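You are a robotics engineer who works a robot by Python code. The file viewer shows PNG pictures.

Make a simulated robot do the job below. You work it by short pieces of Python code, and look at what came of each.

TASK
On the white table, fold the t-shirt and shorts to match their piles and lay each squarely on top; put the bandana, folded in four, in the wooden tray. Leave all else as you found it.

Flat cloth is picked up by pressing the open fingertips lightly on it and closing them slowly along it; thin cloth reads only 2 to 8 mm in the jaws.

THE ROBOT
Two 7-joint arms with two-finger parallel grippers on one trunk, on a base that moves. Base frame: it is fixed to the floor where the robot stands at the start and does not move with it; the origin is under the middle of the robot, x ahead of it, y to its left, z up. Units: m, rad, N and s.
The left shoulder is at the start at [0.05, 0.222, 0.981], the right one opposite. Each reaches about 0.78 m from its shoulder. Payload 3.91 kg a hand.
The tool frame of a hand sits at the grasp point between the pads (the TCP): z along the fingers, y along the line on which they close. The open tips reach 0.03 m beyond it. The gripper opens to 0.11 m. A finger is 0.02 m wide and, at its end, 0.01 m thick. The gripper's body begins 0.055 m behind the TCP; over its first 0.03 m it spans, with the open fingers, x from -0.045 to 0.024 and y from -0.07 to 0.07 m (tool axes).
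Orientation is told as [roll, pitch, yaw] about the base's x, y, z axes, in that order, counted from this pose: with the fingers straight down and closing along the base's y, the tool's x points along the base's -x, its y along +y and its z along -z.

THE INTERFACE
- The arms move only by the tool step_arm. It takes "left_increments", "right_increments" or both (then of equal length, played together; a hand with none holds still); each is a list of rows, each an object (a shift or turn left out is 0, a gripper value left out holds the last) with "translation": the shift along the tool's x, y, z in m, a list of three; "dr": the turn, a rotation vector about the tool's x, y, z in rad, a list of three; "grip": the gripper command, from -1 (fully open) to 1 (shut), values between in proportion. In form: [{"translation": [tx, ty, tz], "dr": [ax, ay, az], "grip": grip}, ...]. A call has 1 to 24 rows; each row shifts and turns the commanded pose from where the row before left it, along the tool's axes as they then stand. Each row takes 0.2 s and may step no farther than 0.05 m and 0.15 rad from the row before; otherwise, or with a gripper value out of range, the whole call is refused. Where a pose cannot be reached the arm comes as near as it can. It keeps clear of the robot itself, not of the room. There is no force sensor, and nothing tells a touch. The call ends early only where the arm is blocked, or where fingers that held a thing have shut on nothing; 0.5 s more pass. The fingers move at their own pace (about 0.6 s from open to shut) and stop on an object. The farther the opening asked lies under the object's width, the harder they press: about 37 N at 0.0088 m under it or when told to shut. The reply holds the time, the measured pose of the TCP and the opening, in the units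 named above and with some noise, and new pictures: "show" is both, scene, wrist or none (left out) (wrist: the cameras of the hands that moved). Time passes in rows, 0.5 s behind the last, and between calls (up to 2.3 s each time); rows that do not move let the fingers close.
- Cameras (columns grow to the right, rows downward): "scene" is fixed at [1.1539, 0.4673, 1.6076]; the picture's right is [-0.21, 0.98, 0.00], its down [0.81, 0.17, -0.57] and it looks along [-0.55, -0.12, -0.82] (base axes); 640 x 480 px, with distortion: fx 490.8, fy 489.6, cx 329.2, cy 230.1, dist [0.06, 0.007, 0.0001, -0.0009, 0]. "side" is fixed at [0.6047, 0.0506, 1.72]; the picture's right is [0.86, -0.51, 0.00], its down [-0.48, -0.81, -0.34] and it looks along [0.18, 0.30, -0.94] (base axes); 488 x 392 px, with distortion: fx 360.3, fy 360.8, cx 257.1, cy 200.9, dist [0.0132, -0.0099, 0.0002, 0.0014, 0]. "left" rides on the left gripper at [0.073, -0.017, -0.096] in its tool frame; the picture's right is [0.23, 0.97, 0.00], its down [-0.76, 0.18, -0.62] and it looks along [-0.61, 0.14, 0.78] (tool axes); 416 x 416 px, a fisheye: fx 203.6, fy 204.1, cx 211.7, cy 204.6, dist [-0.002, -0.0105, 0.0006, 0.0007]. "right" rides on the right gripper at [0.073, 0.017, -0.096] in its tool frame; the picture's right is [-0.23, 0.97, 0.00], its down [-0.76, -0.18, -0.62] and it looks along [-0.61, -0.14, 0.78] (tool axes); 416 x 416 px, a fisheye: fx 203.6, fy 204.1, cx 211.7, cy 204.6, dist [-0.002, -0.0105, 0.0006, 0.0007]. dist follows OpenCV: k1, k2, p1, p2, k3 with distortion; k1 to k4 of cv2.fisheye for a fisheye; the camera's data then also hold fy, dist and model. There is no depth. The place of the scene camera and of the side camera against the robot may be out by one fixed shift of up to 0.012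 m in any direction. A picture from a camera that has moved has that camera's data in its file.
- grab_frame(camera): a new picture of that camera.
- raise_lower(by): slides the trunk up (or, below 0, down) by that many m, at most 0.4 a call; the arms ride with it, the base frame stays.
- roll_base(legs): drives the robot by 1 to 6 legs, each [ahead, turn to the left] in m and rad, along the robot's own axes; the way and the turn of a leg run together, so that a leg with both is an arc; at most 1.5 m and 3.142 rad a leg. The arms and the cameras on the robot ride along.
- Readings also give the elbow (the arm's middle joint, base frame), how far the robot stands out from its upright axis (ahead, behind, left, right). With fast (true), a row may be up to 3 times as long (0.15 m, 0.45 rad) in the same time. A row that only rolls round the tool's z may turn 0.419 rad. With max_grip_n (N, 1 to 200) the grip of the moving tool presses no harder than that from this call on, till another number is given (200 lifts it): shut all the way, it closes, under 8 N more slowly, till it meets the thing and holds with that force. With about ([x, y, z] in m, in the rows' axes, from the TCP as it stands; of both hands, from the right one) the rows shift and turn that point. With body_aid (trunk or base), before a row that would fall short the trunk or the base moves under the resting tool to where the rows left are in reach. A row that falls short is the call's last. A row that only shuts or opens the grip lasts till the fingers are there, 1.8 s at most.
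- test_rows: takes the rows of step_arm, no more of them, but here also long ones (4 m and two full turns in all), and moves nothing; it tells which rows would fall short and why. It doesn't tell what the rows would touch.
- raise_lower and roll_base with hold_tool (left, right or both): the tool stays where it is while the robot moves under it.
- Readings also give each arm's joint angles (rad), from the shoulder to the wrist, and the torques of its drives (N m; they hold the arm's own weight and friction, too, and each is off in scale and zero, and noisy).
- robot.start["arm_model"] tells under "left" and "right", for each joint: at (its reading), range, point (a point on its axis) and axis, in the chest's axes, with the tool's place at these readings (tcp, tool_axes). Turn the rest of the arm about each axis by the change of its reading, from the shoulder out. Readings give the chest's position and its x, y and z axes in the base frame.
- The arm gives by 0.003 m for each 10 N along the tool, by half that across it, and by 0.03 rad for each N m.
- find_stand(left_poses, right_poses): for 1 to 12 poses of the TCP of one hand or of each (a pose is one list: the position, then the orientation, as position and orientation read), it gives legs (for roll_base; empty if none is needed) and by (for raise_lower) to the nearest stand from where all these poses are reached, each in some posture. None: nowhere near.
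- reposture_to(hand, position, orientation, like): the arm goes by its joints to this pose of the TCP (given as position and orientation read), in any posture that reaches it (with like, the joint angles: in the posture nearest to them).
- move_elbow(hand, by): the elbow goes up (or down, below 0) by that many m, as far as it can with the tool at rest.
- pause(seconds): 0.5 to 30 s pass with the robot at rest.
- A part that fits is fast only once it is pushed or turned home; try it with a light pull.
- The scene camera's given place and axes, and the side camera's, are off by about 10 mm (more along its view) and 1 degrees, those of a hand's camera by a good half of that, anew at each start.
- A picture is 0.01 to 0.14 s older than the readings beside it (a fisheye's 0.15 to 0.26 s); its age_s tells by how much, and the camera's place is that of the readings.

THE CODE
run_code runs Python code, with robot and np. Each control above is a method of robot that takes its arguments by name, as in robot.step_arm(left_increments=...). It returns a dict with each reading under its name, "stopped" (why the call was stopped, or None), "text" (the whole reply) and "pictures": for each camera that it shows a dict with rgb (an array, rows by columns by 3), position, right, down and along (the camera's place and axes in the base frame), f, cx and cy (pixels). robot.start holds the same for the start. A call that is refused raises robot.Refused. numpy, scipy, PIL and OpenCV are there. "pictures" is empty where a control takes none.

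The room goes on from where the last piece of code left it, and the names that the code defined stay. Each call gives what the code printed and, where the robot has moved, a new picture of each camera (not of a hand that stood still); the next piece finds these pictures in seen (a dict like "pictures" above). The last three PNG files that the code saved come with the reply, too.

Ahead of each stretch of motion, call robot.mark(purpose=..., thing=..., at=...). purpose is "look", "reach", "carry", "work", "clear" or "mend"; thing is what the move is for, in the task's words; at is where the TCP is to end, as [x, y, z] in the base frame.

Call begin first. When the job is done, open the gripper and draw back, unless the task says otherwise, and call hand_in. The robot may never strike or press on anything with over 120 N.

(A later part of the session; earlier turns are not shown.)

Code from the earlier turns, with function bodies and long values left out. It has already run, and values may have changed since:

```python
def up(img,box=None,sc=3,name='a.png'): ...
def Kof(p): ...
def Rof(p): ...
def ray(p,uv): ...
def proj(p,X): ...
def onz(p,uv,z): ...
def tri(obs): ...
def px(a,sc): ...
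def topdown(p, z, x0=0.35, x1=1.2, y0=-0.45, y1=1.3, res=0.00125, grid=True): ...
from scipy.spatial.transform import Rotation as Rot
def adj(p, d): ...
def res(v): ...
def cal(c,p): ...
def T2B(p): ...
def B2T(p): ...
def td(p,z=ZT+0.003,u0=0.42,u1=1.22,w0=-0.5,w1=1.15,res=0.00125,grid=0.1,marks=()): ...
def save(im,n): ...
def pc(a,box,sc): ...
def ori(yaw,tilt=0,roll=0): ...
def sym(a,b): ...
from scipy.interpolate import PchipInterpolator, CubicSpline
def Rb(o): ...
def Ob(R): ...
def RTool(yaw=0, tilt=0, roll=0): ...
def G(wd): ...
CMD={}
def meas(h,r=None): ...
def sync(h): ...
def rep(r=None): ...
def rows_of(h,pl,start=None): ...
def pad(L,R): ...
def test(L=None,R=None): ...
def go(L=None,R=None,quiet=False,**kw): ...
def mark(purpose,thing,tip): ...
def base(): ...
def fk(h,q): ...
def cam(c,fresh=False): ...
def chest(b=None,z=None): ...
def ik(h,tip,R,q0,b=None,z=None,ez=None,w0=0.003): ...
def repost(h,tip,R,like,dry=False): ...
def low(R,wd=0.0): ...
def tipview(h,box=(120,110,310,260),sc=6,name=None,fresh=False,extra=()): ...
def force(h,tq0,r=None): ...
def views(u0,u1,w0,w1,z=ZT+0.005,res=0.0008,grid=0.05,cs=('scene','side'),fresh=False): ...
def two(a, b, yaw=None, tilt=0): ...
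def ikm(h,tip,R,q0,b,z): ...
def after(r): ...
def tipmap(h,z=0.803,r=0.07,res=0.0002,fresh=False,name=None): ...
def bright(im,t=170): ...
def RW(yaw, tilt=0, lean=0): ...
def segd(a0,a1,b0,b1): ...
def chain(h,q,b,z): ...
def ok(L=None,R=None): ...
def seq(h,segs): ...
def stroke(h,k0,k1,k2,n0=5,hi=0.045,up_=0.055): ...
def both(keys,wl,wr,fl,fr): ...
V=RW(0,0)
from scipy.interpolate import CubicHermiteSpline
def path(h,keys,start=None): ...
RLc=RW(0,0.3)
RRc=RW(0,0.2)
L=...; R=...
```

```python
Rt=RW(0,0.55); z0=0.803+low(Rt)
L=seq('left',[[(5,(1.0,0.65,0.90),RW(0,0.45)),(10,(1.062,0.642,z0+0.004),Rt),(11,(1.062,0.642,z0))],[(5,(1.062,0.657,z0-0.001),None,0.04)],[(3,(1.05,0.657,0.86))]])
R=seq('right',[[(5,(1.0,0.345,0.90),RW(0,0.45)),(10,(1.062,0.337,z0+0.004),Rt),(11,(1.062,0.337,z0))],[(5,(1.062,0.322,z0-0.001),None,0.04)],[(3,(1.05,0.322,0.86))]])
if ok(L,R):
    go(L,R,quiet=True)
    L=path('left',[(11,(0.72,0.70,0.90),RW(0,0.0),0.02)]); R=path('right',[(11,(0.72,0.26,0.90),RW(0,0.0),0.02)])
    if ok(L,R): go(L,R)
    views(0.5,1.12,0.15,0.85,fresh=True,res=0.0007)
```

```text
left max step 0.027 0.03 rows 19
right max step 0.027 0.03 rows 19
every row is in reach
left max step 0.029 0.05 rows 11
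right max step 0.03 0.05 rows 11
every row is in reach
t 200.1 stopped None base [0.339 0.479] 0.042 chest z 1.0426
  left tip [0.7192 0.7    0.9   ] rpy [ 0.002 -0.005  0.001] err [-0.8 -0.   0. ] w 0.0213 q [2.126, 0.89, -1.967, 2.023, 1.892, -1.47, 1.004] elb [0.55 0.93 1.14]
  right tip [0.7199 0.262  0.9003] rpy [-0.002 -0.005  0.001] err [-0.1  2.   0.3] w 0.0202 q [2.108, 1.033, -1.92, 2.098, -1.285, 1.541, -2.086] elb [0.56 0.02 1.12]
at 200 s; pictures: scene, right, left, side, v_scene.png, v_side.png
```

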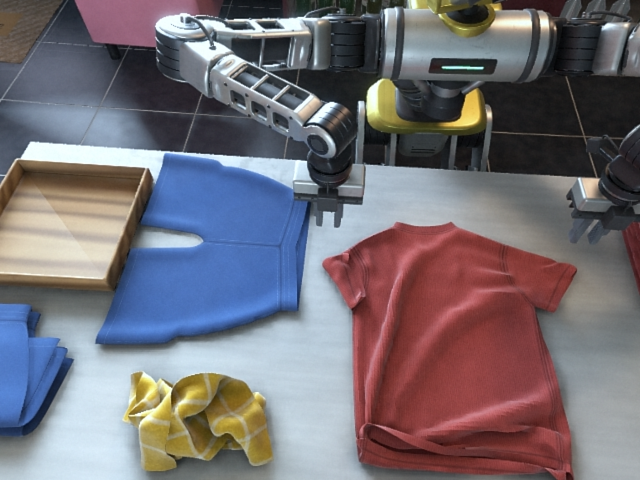

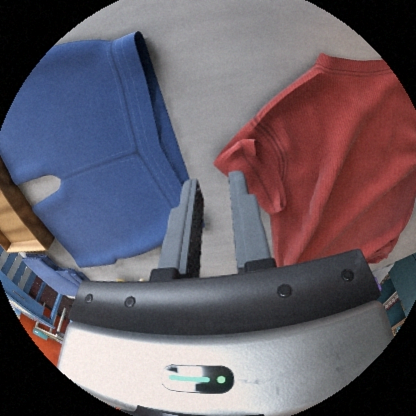

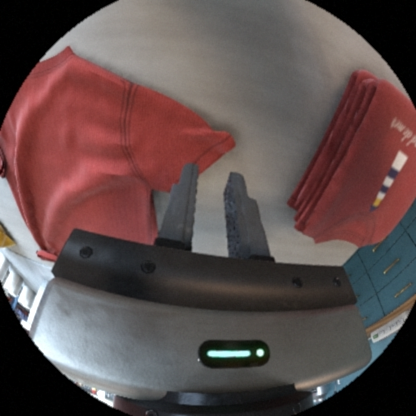

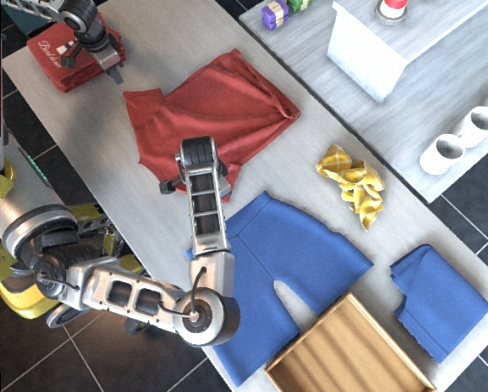

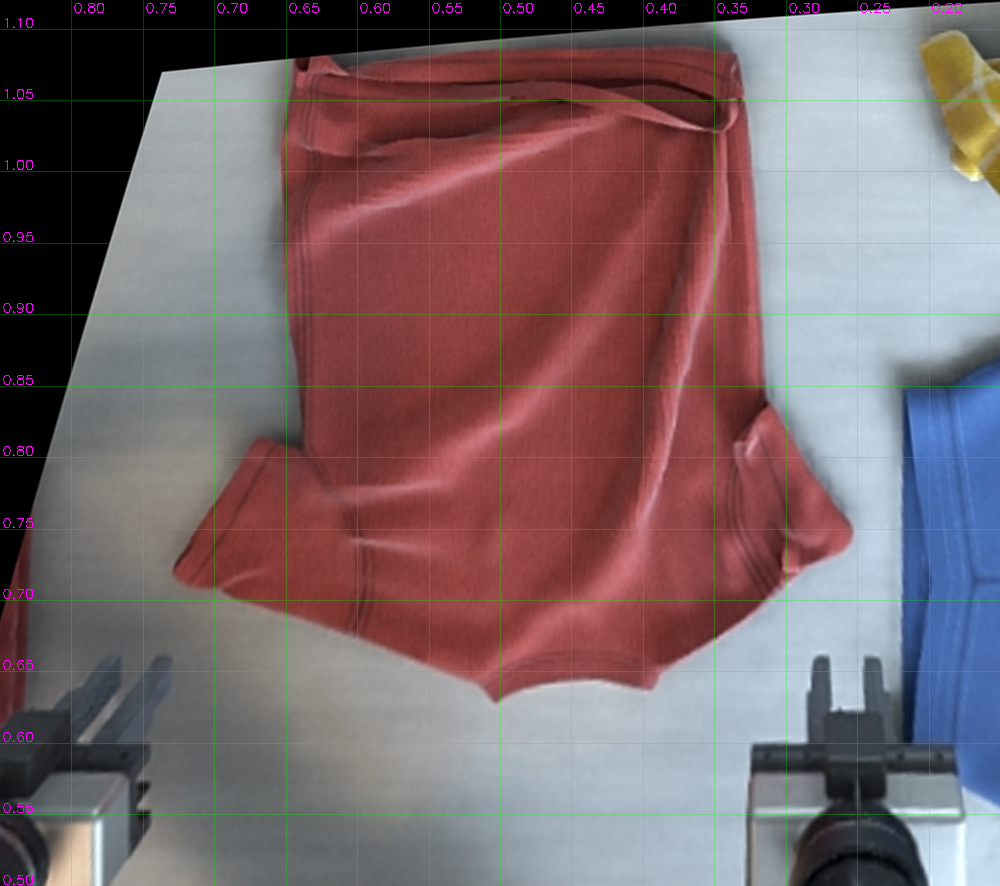

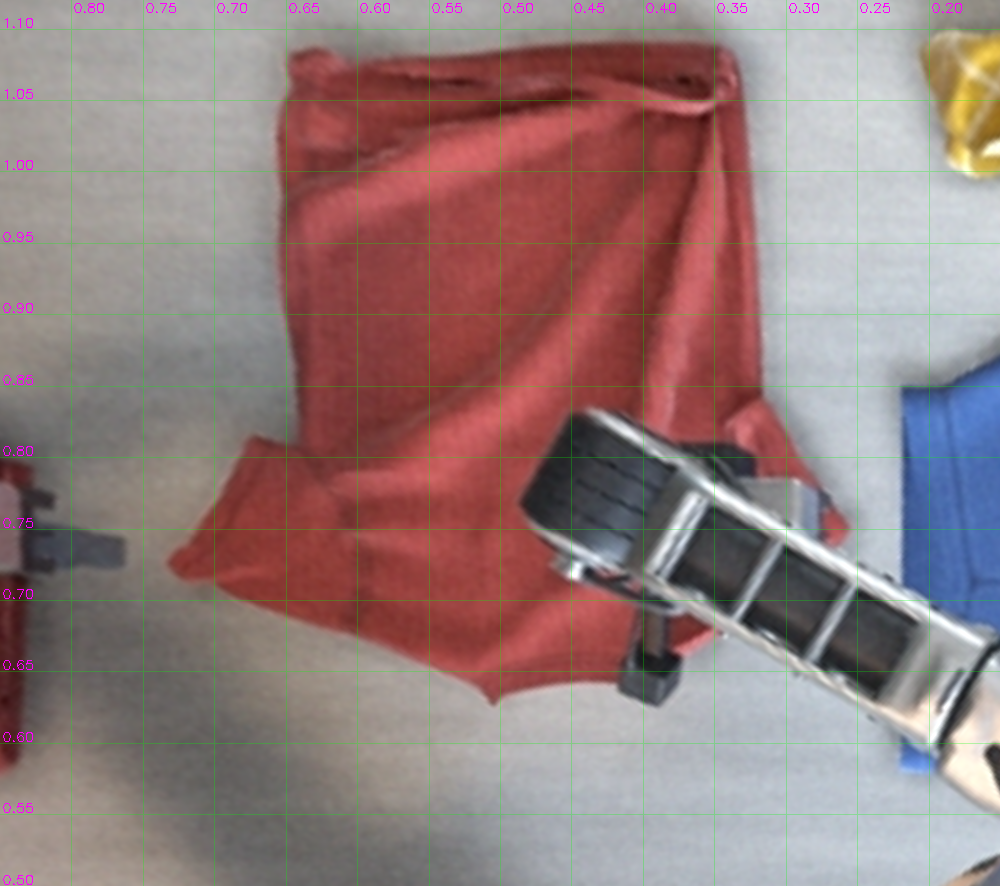

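```python
mark('mend','t-shirt',(0.55,0.652,0.803))
r=robot.roll_base(legs=[[-0.07,-0.04]]); after(r)
L=seq('left',[[(5,(0.69,0.595,0.84),V,0.006),(8,(0.69,0.59,0.8002))],[(1,None),(5,(0.65,0.62,0.8002)),(13,(0.552,0.655,0.8002))],[(3,(0.552,0.655,0.85))]])
R=seq('right',[[(5,(0.712,0.325,0.84),V,0.006),(8,(0.712,0.33,0.8002))],[(1,None),(5,(0.655,0.345,0.8002)),(13,(0.548,0.378,0.8002))],[(3,(0.548,0.378,0.85))]])
if ok(L,R):
    go(L,R); views(0.45,1.08,0.18,0.85,fresh=True,res=0.0007)
```

```text
t 201.3 stopped None base [0.271 0.475] 0.0 chest z 1.0426
  left tip [0.6584 0.6828 0.9   ] rpy [ 0.002 -0.005 -0.039] err [0. 0. 0.] w 0.0213 q [2.124, 0.89, -1.967, 2.019, 1.892, -1.47, 1.002] elb [0.5  0.92 1.14]
  right tip [0.6414 0.2452 0.9001] rpy [-0.002 -0.002 -0.039] err [0. 0. 0.] w 0.0202 q [2.107, 1.031, -1.92, 2.094, -1.285, 1.541, -2.087] elb [0.47 0.01 1.12]
left max step 0.026 0.008 rows 24
right max step 0.03 0.008 rows 24
every row is in reach
t 207.1 stopped None base [0.271 0.475] 0.0 chest z 1.0434
  left tip [0.5525 0.6553 0.8499] rpy [-0.002 -0.003 -0.002] err [ 0.5  0.3 -0.1] w 0.006 q [2.119, 0.934, -2.032, 2.449, 1.77, -1.325, 1.408] elb [0.49 0.93 1.14]
  right tip [0.5474 0.3777 0.8499] rpy [ 0.002  0.    -0.002] err [-0.6 -0.3 -0.1] w 0.0064 q [1.984, 0.628, -1.857, 2.374, -1.36, 1.311, -1.464] elb [0.56 0.1  1.14]
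at 207 s; pictures: scene, right, left, side, v_scene.png, v_side.png
```

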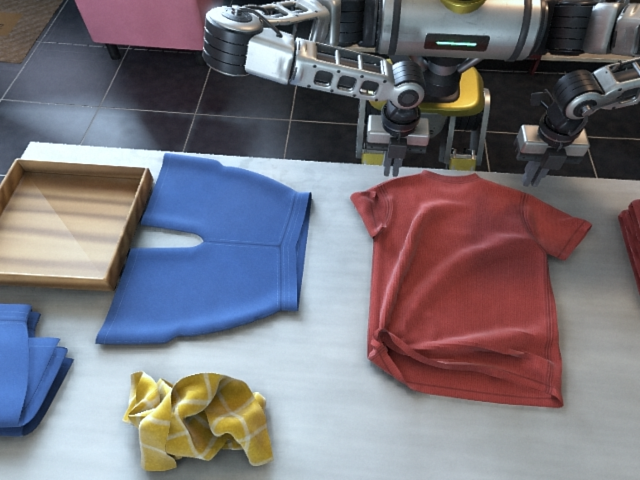

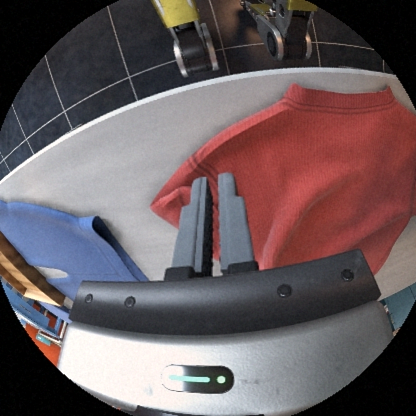

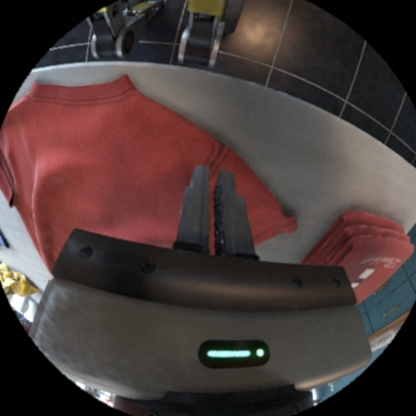

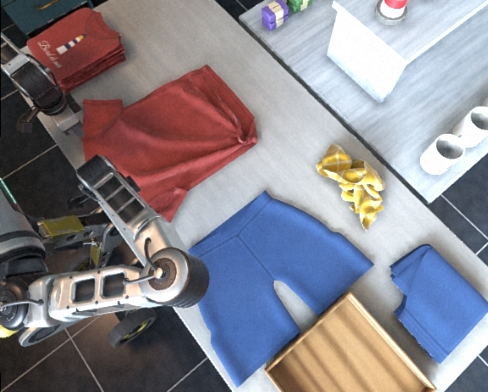

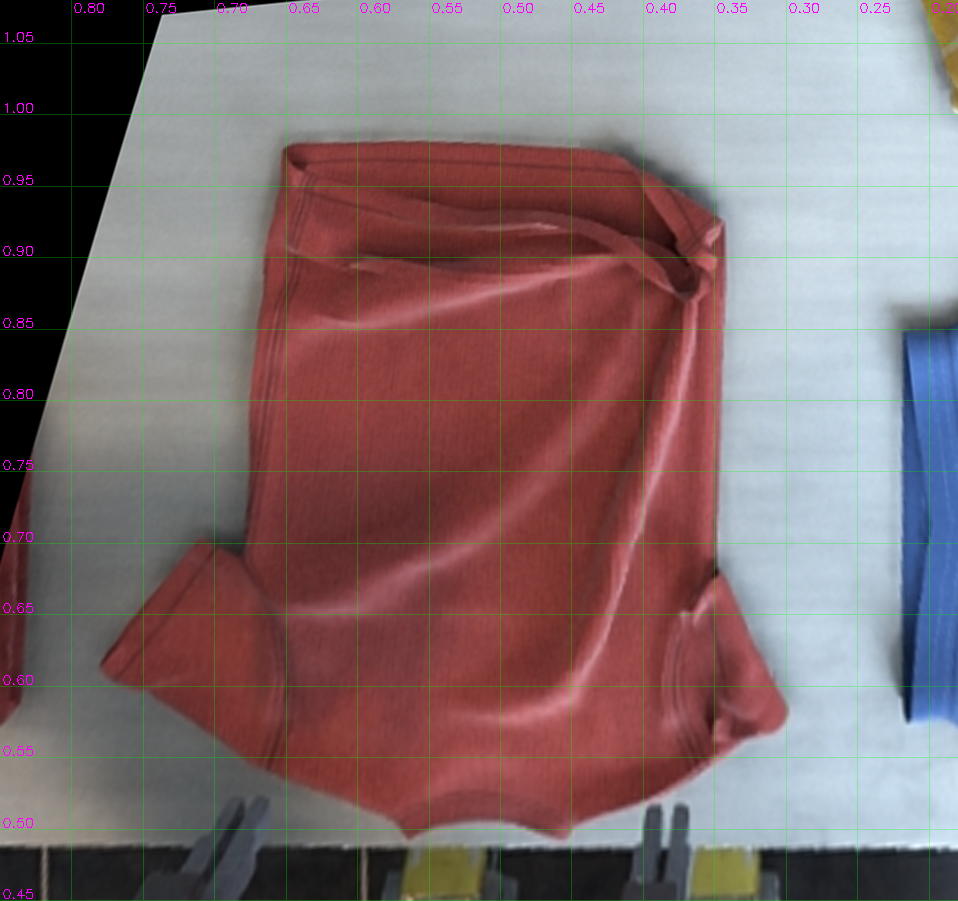

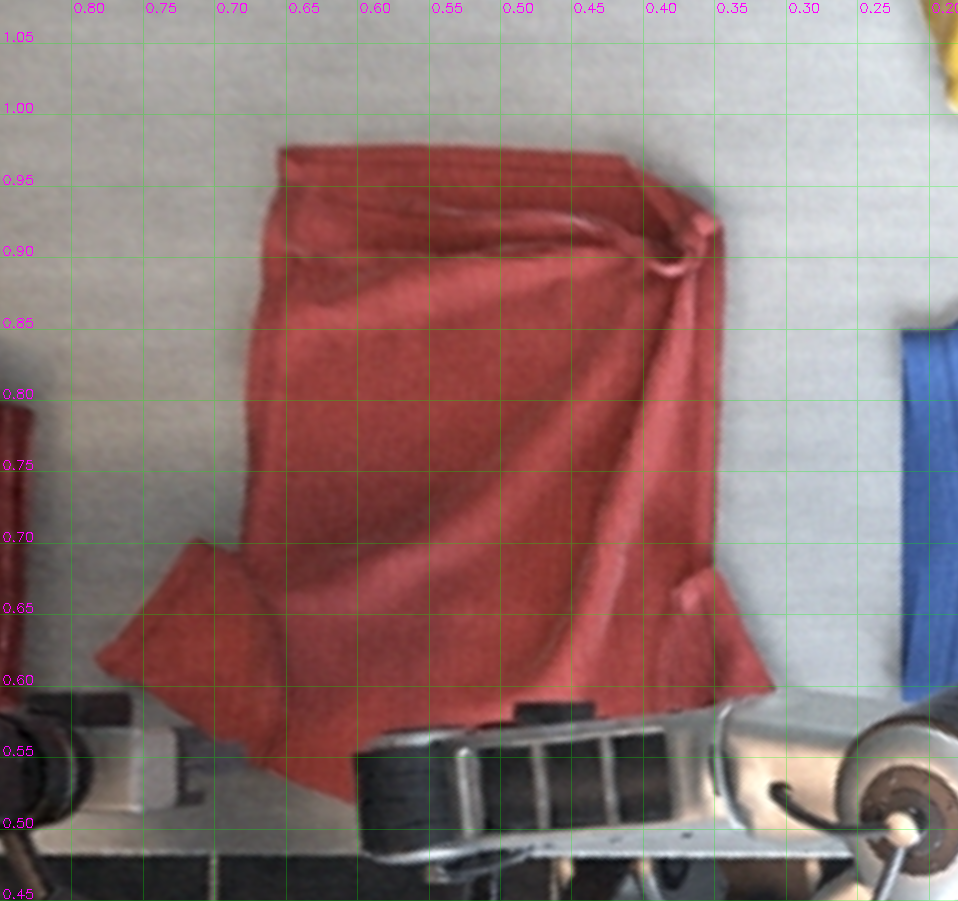

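```python
L=path('left',[(9,None),(12,(0.556,0.65,0.8002))])
R=path('right',[(3,(0.58,0.378,0.875)),(14,(0.935,0.372,0.865),RW(0,0.35),0.06)])
if ok(L,R):
    go(L,R); tipmap('right',z=0.815,r=0.1,res=0.00025,fresh=True)
    up(bright(robot.grab_frame(camera='right')['pictures']['right']['rgb'][20:200,130:310]),sc=5.5,name='a.png')
    up(robot.grab_frame(camera='scene')['pictures']['scene']['rgb'],box=(355,300,475,410),sc=8,name='b.png')
```

```text
left max step 0.022 0.0 rows 14
right max step 0.038 0.032 rows 14
every row is in reach
t 210.5 stopped None base [0.271 0.475] 0.0 chest z 1.0425
  left tip [0.5567 0.6504 0.8021] rpy [ 0.    -0.003 -0.002] err [0.7 0.4 1.9] w 0.006 q [2.005, 0.873, -2.126, 2.431, 1.59, -1.225, 1.471] elb [0.51 0.92 1.12]
  right tip [0.9348 0.3715 0.8656] rpy [-0.003 -0.353 -0.001] err [-0.2 -0.5  0.6] w 0.0596 q [1.737, 0.195, -1.841, 0.852, -1.51, 1.223, -2.464] elb [0.62 0.22 1.09]
at 210 s; pictures: scene, right, left, side, m_right.png, a.png, b.png
```

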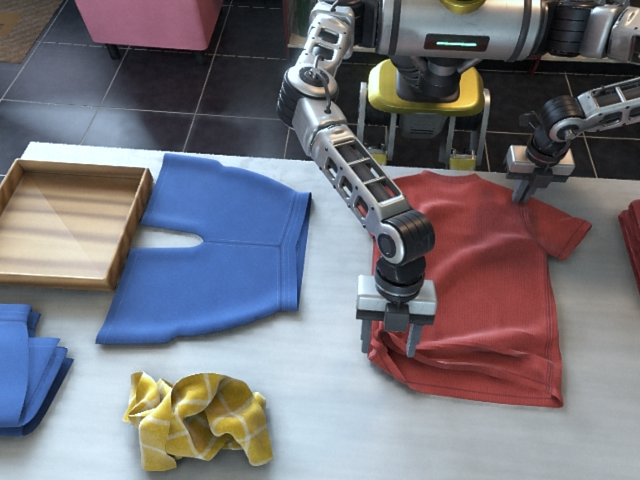

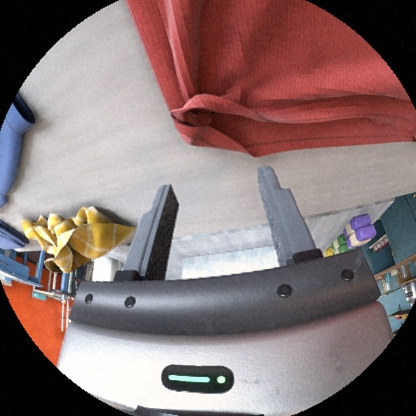

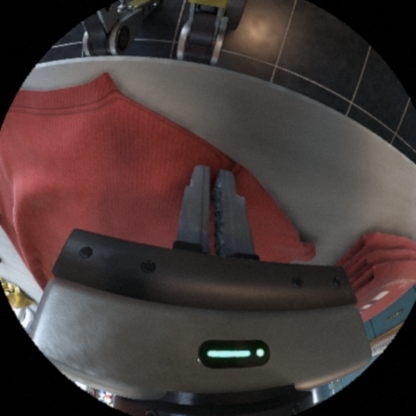

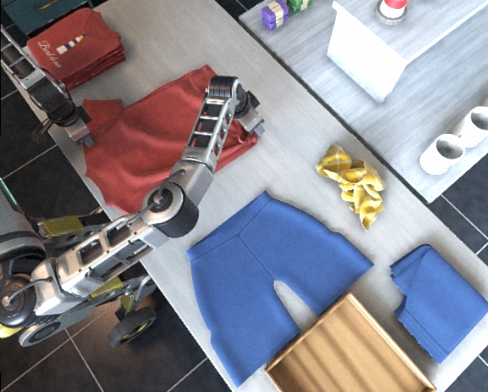

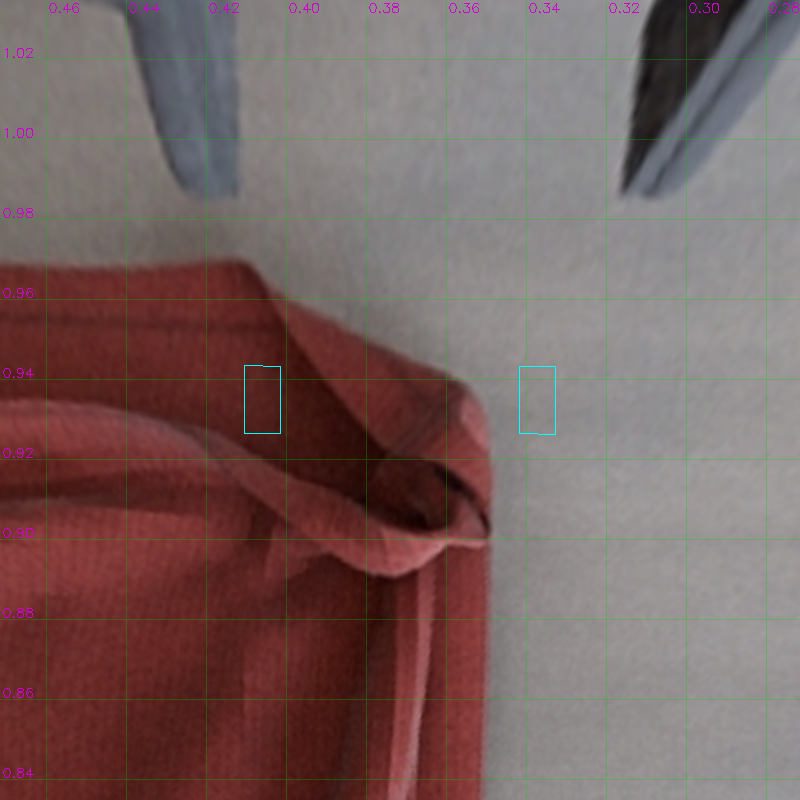

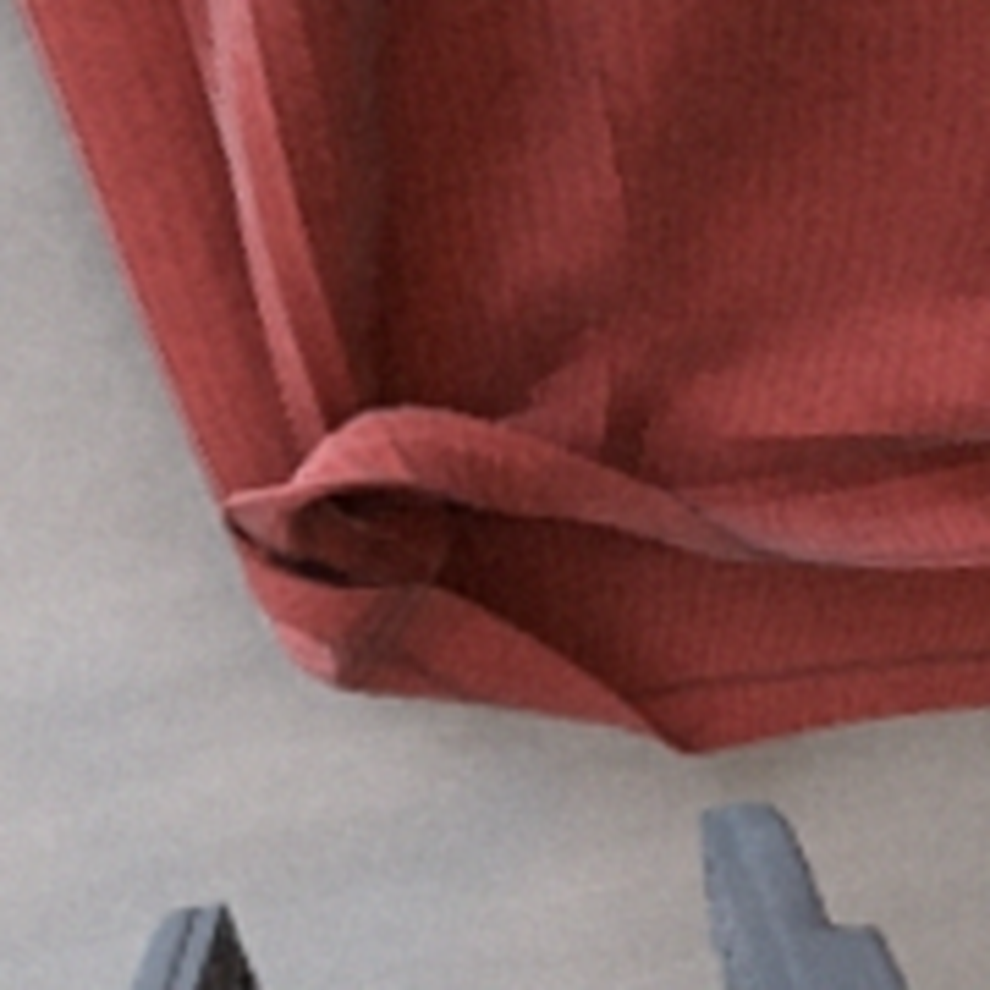

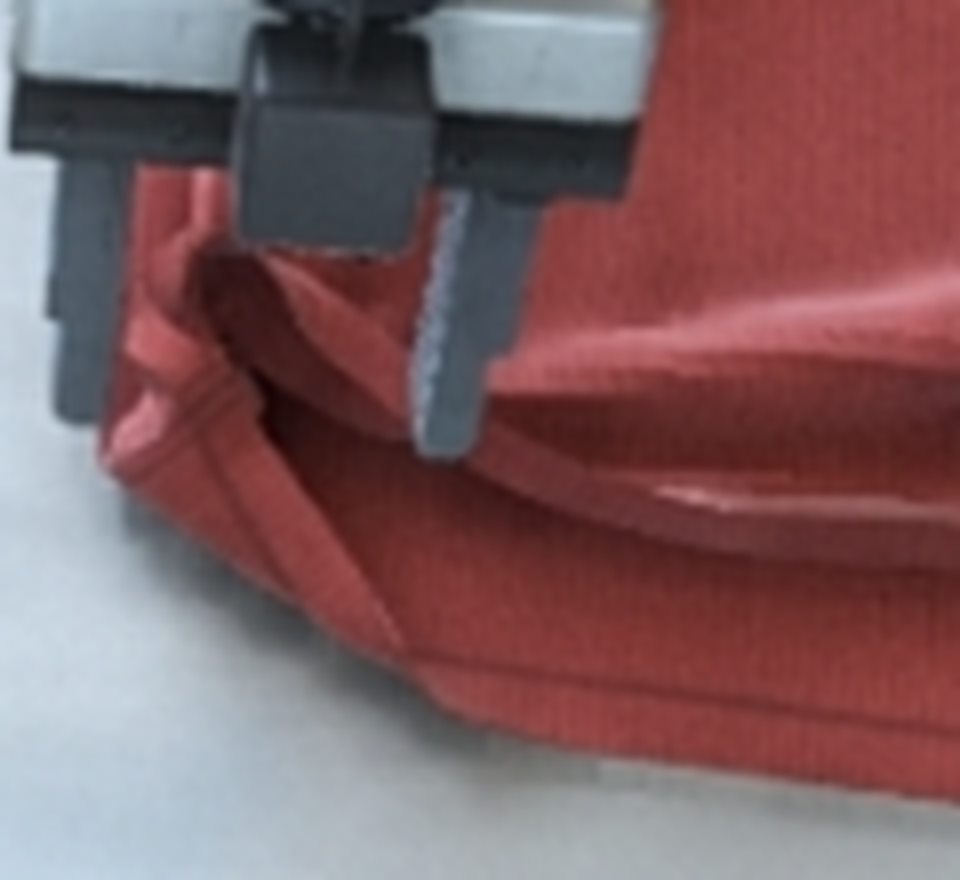

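```python
Rt=RW(0,0.52); lo=low(Rt)
R=seq('right',[[(3,(0.94,0.404,0.84),Rt,0.004),(6,(0.94,0.404,0.8035+lo))],[(4,(0.957,0.373,0.8035+lo)),(8,(0.974,0.35,0.803+lo)),(10,(0.978,0.346,0.800+lo)),(13,(0.988,0.336,0.800+lo))],[(3,(0.975,0.336,0.865))]])
if ok(None,R):
    go(None,R); views(0.45,1.08,0.18,0.85,fresh=True,res=0.0007)
    up(bright(robot.grab_frame(camera='right')['pictures']['right']['rgb'][0:220,130:400]),sc=4,name='a.png')
```

```text
right max step 0.02 0.057 rows 22
every row is in reach
t 216.0 stopped None base [0.271 0.475] 0.0 chest z 1.0428
  left tip [0.5568 0.6503 0.8021] rpy [ 0.    -0.003 -0.002] err [0.8 0.3 1.9] w 0.006 q [2.005, 0.873, -2.126, 2.431, 1.588, -1.225, 1.471] elb [0.51 0.92 1.12]
  right tip [0.9751 0.3351 0.8643] rpy [ 0.    -0.518 -0.002] err [ 0.1 -0.9 -0.7] w 0.0039 q [1.721, 0.258, -1.885, 0.853, -1.59, 1.037, -2.48] elb [0.61 0.2  1.08]
at 216 s; pictures: scene, right, side, v_scene.png, v_side.png, a.png
```

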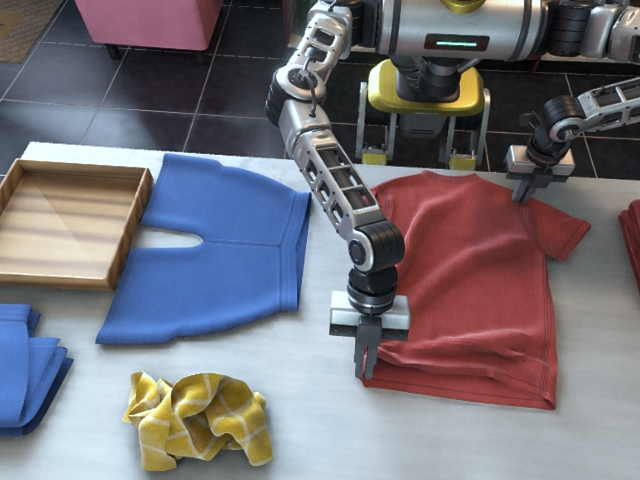

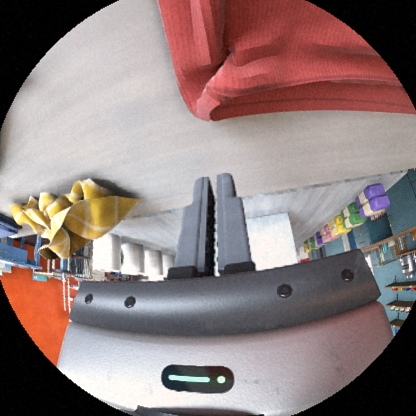

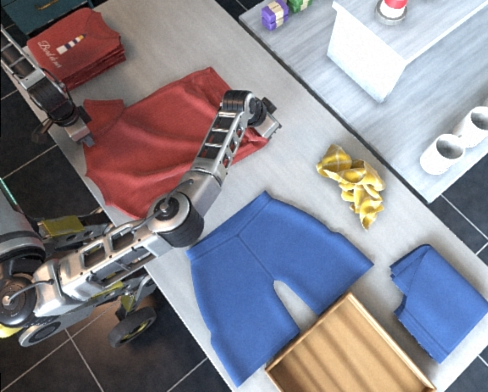

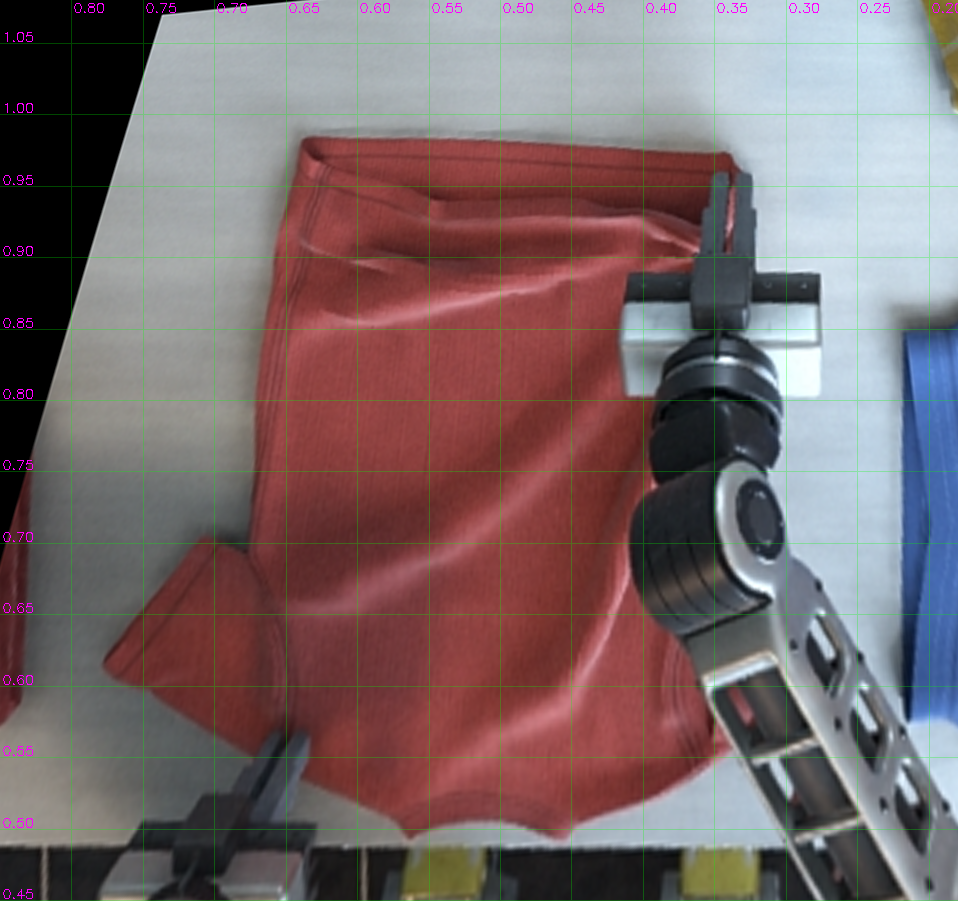

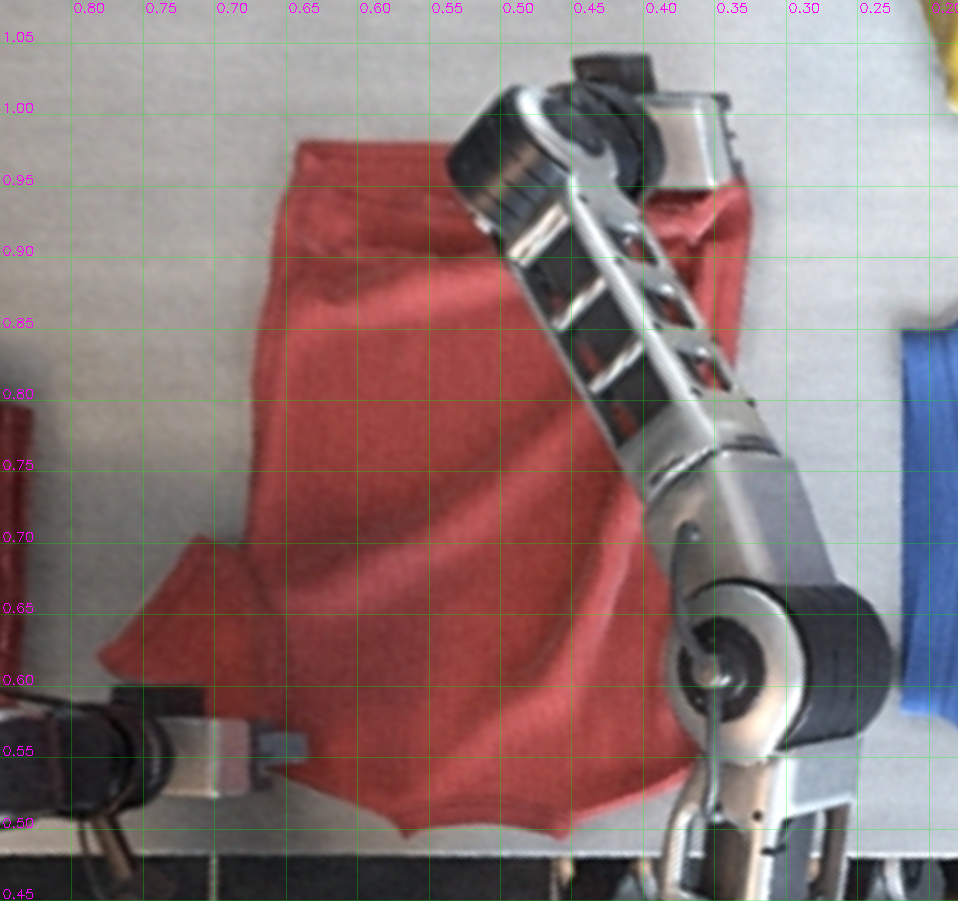

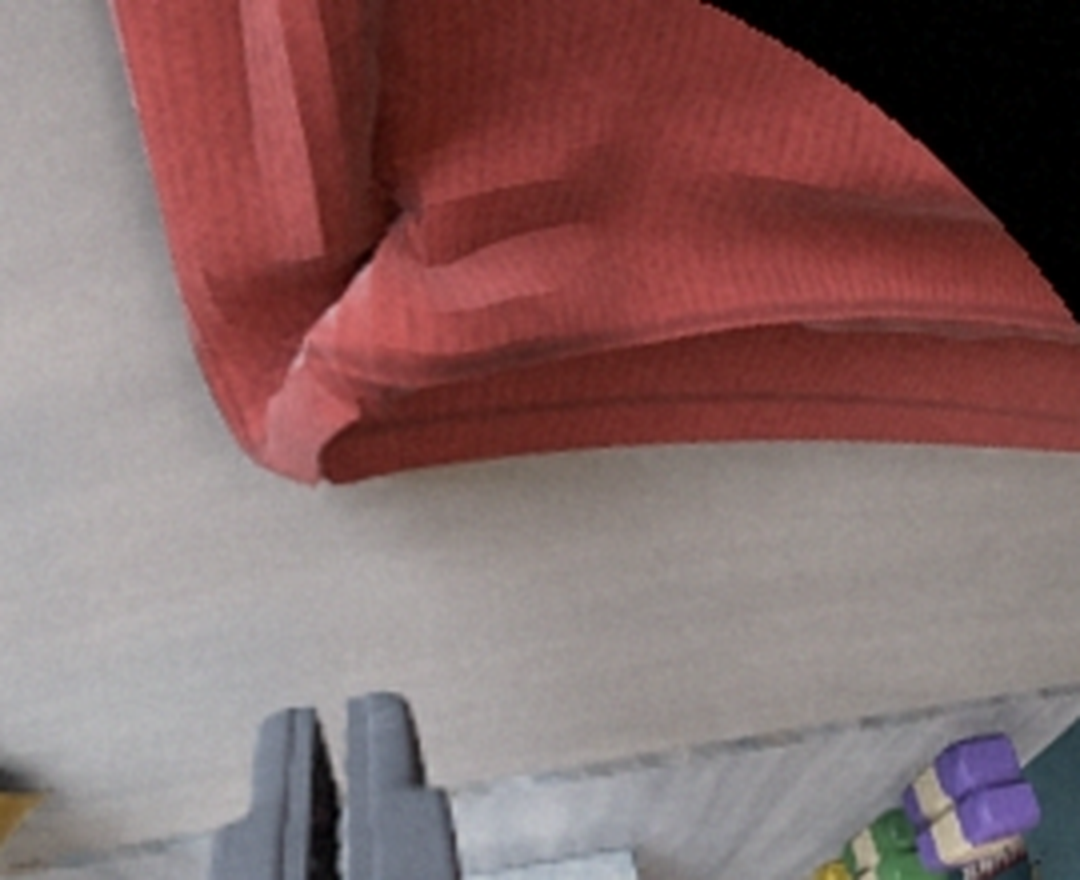

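```python
L=seq('left',[[(3,(0.57,0.65,0.86)),(15,(0.955,0.632,0.85),Rt,0.004),(18,(0.958,0.632,0.800+lo))]])
R=seq('right',[[(12,None),(15,(0.945,0.35,0.85)),(18,(0.945,0.35,0.800+lo))]])
if ok(L,R):
    go(L,R,quiet=True)
    L=seq('left',[[(8,(0.978,0.685,0.800+lo))],[(3,(0.96,0.685,0.86)),(13,(0.66,0.70,0.86),V)]])
    R=seq('right',[[(8,(0.978,0.334,0.800+lo))],[(3,(0.96,0.334,0.86)),(13,(0.66,0.30,0.88),V)]])
    if ok(L,R): go(L,R)
    views(0.45,1.08,0.18,0.85,fresh=True,res=0.0007)
    tipmap('right',z=0.808,r=0.13,res=0.0003,fresh=True)
```

```text
left max step 0.045 0.043 rows 18
right max step 0.018 0.0 rows 18
every row is in reach
left max step 0.036 0.052 rows 21
right max step 0.037 0.052 rows 21
every row is in reach
t 224.7 stopped None base [0.271 0.475] 0.0 chest z 1.0422
  left tip [0.661  0.7002 0.8604] rpy [-0.004  0.    -0.002] err [1.  0.2 0.4] w 0.0041 q [2.077, 0.934, -2.046, 2.033, 1.812, -1.391, 0.998] elb [0.49 0.93 1.13]
  right tip [0.6596 0.299  0.88  ] rpy [ 0.    -0.003 -0.001] err [-0.4 -1.   0. ] w 0.0039 q [2.021, 0.838, -1.904, 2.028, -1.302, 1.45, -2.014] elb [0.52 0.05 1.13]
at 225 s; pictures: scene, right, left, side, v_scene.png, v_side.png, m_right.png
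```

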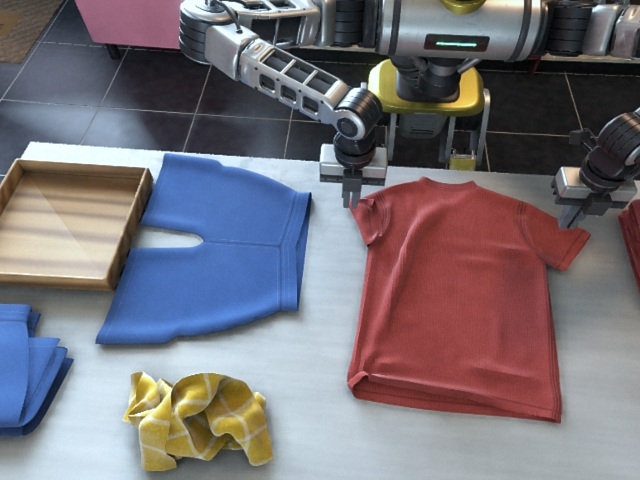

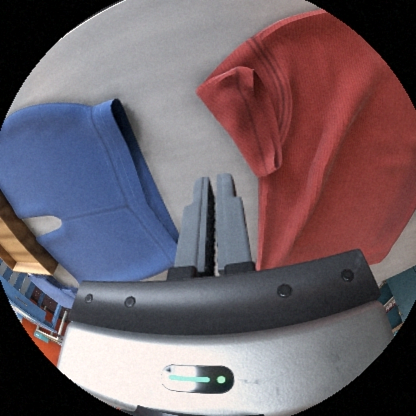

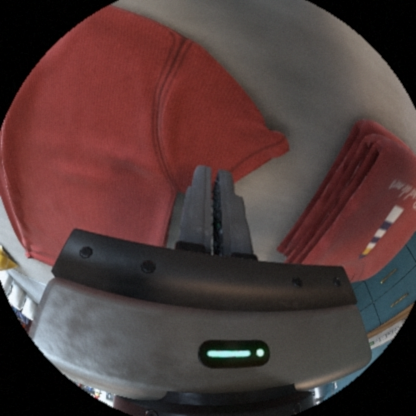

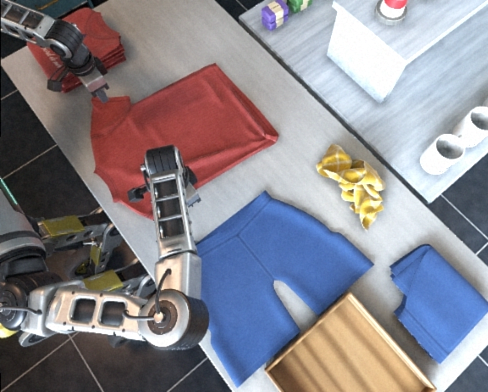

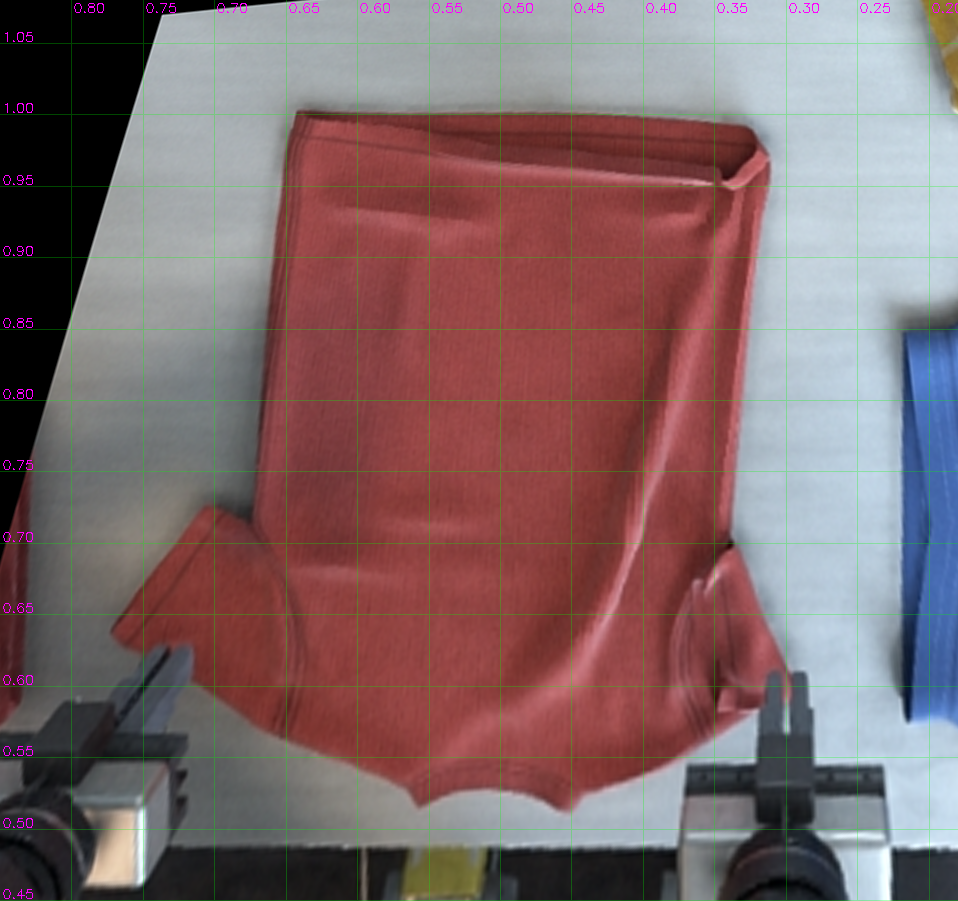

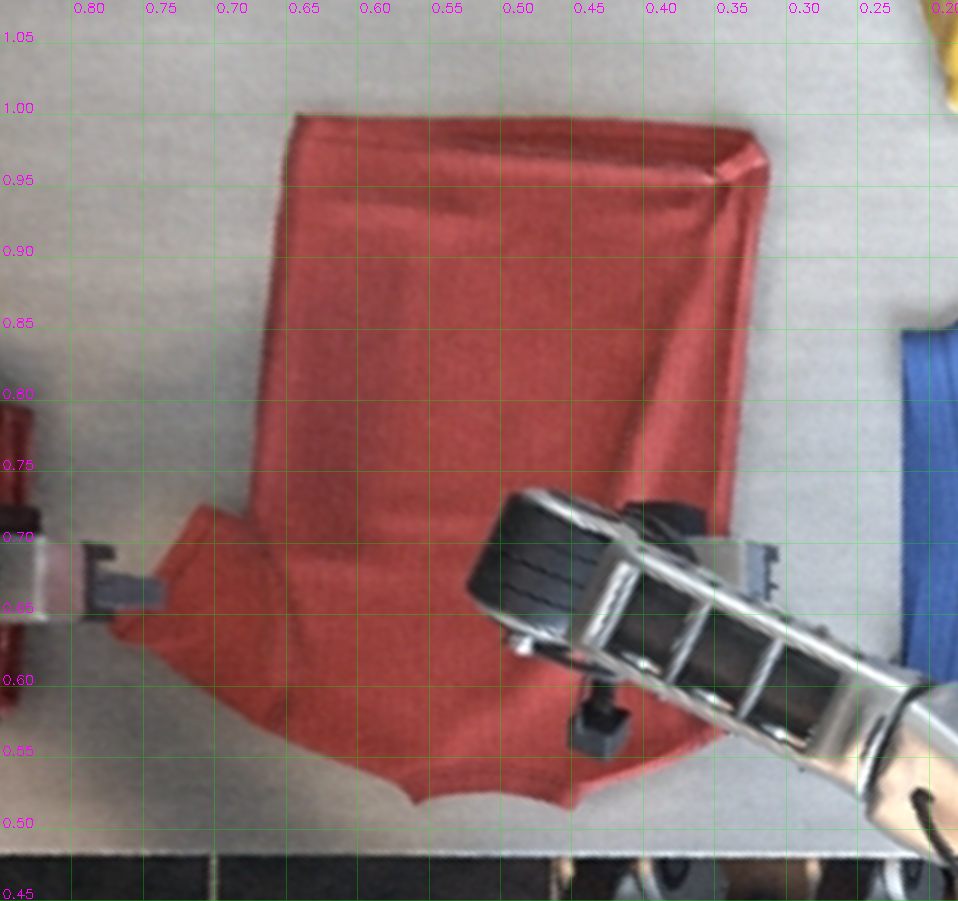

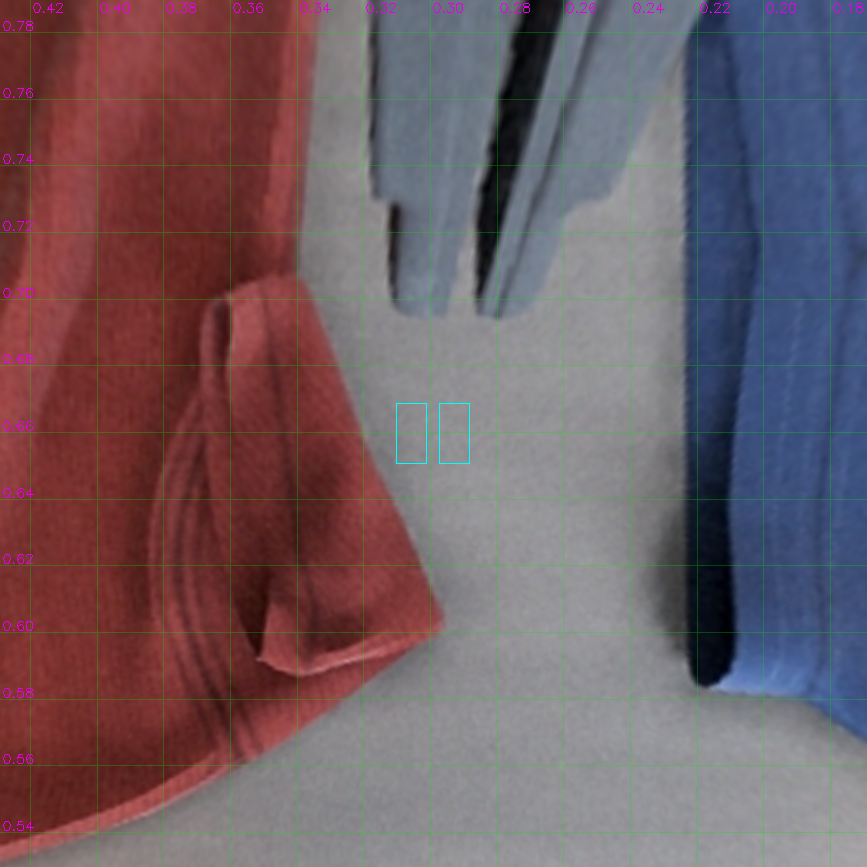

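```python
import inspect
rep()
views(0.45,1.1,0.15,0.85,res=0.0008,fresh=True)
up(cam('scene',True)['rgb'],None,2,'full.png')
```

```text
t 224.7 stopped None base [0.271 0.475] 0.0 chest z 1.0422
  left tip [0.661  0.7002 0.8604] rpy [-0.004  0.    -0.002] err [1.  0.2 0.4] w 0.0041 q [2.077, 0.934, -2.046, 2.033, 1.812, -1.391, 0.998] elb [0.49 0.93 1.13]
  right tip [0.6596 0.299  0.88  ] rpy [ 0.    -0.003 -0.001] err [-0.4 -1.   0. ] w 0.0039 q [2.021, 0.838, -1.904, 2.028, -1.302, 1.45, -2.014] elb [0.52 0.05 1.13]
at 225 s; pictures: v_scene.png, v_side.png, full.png
```

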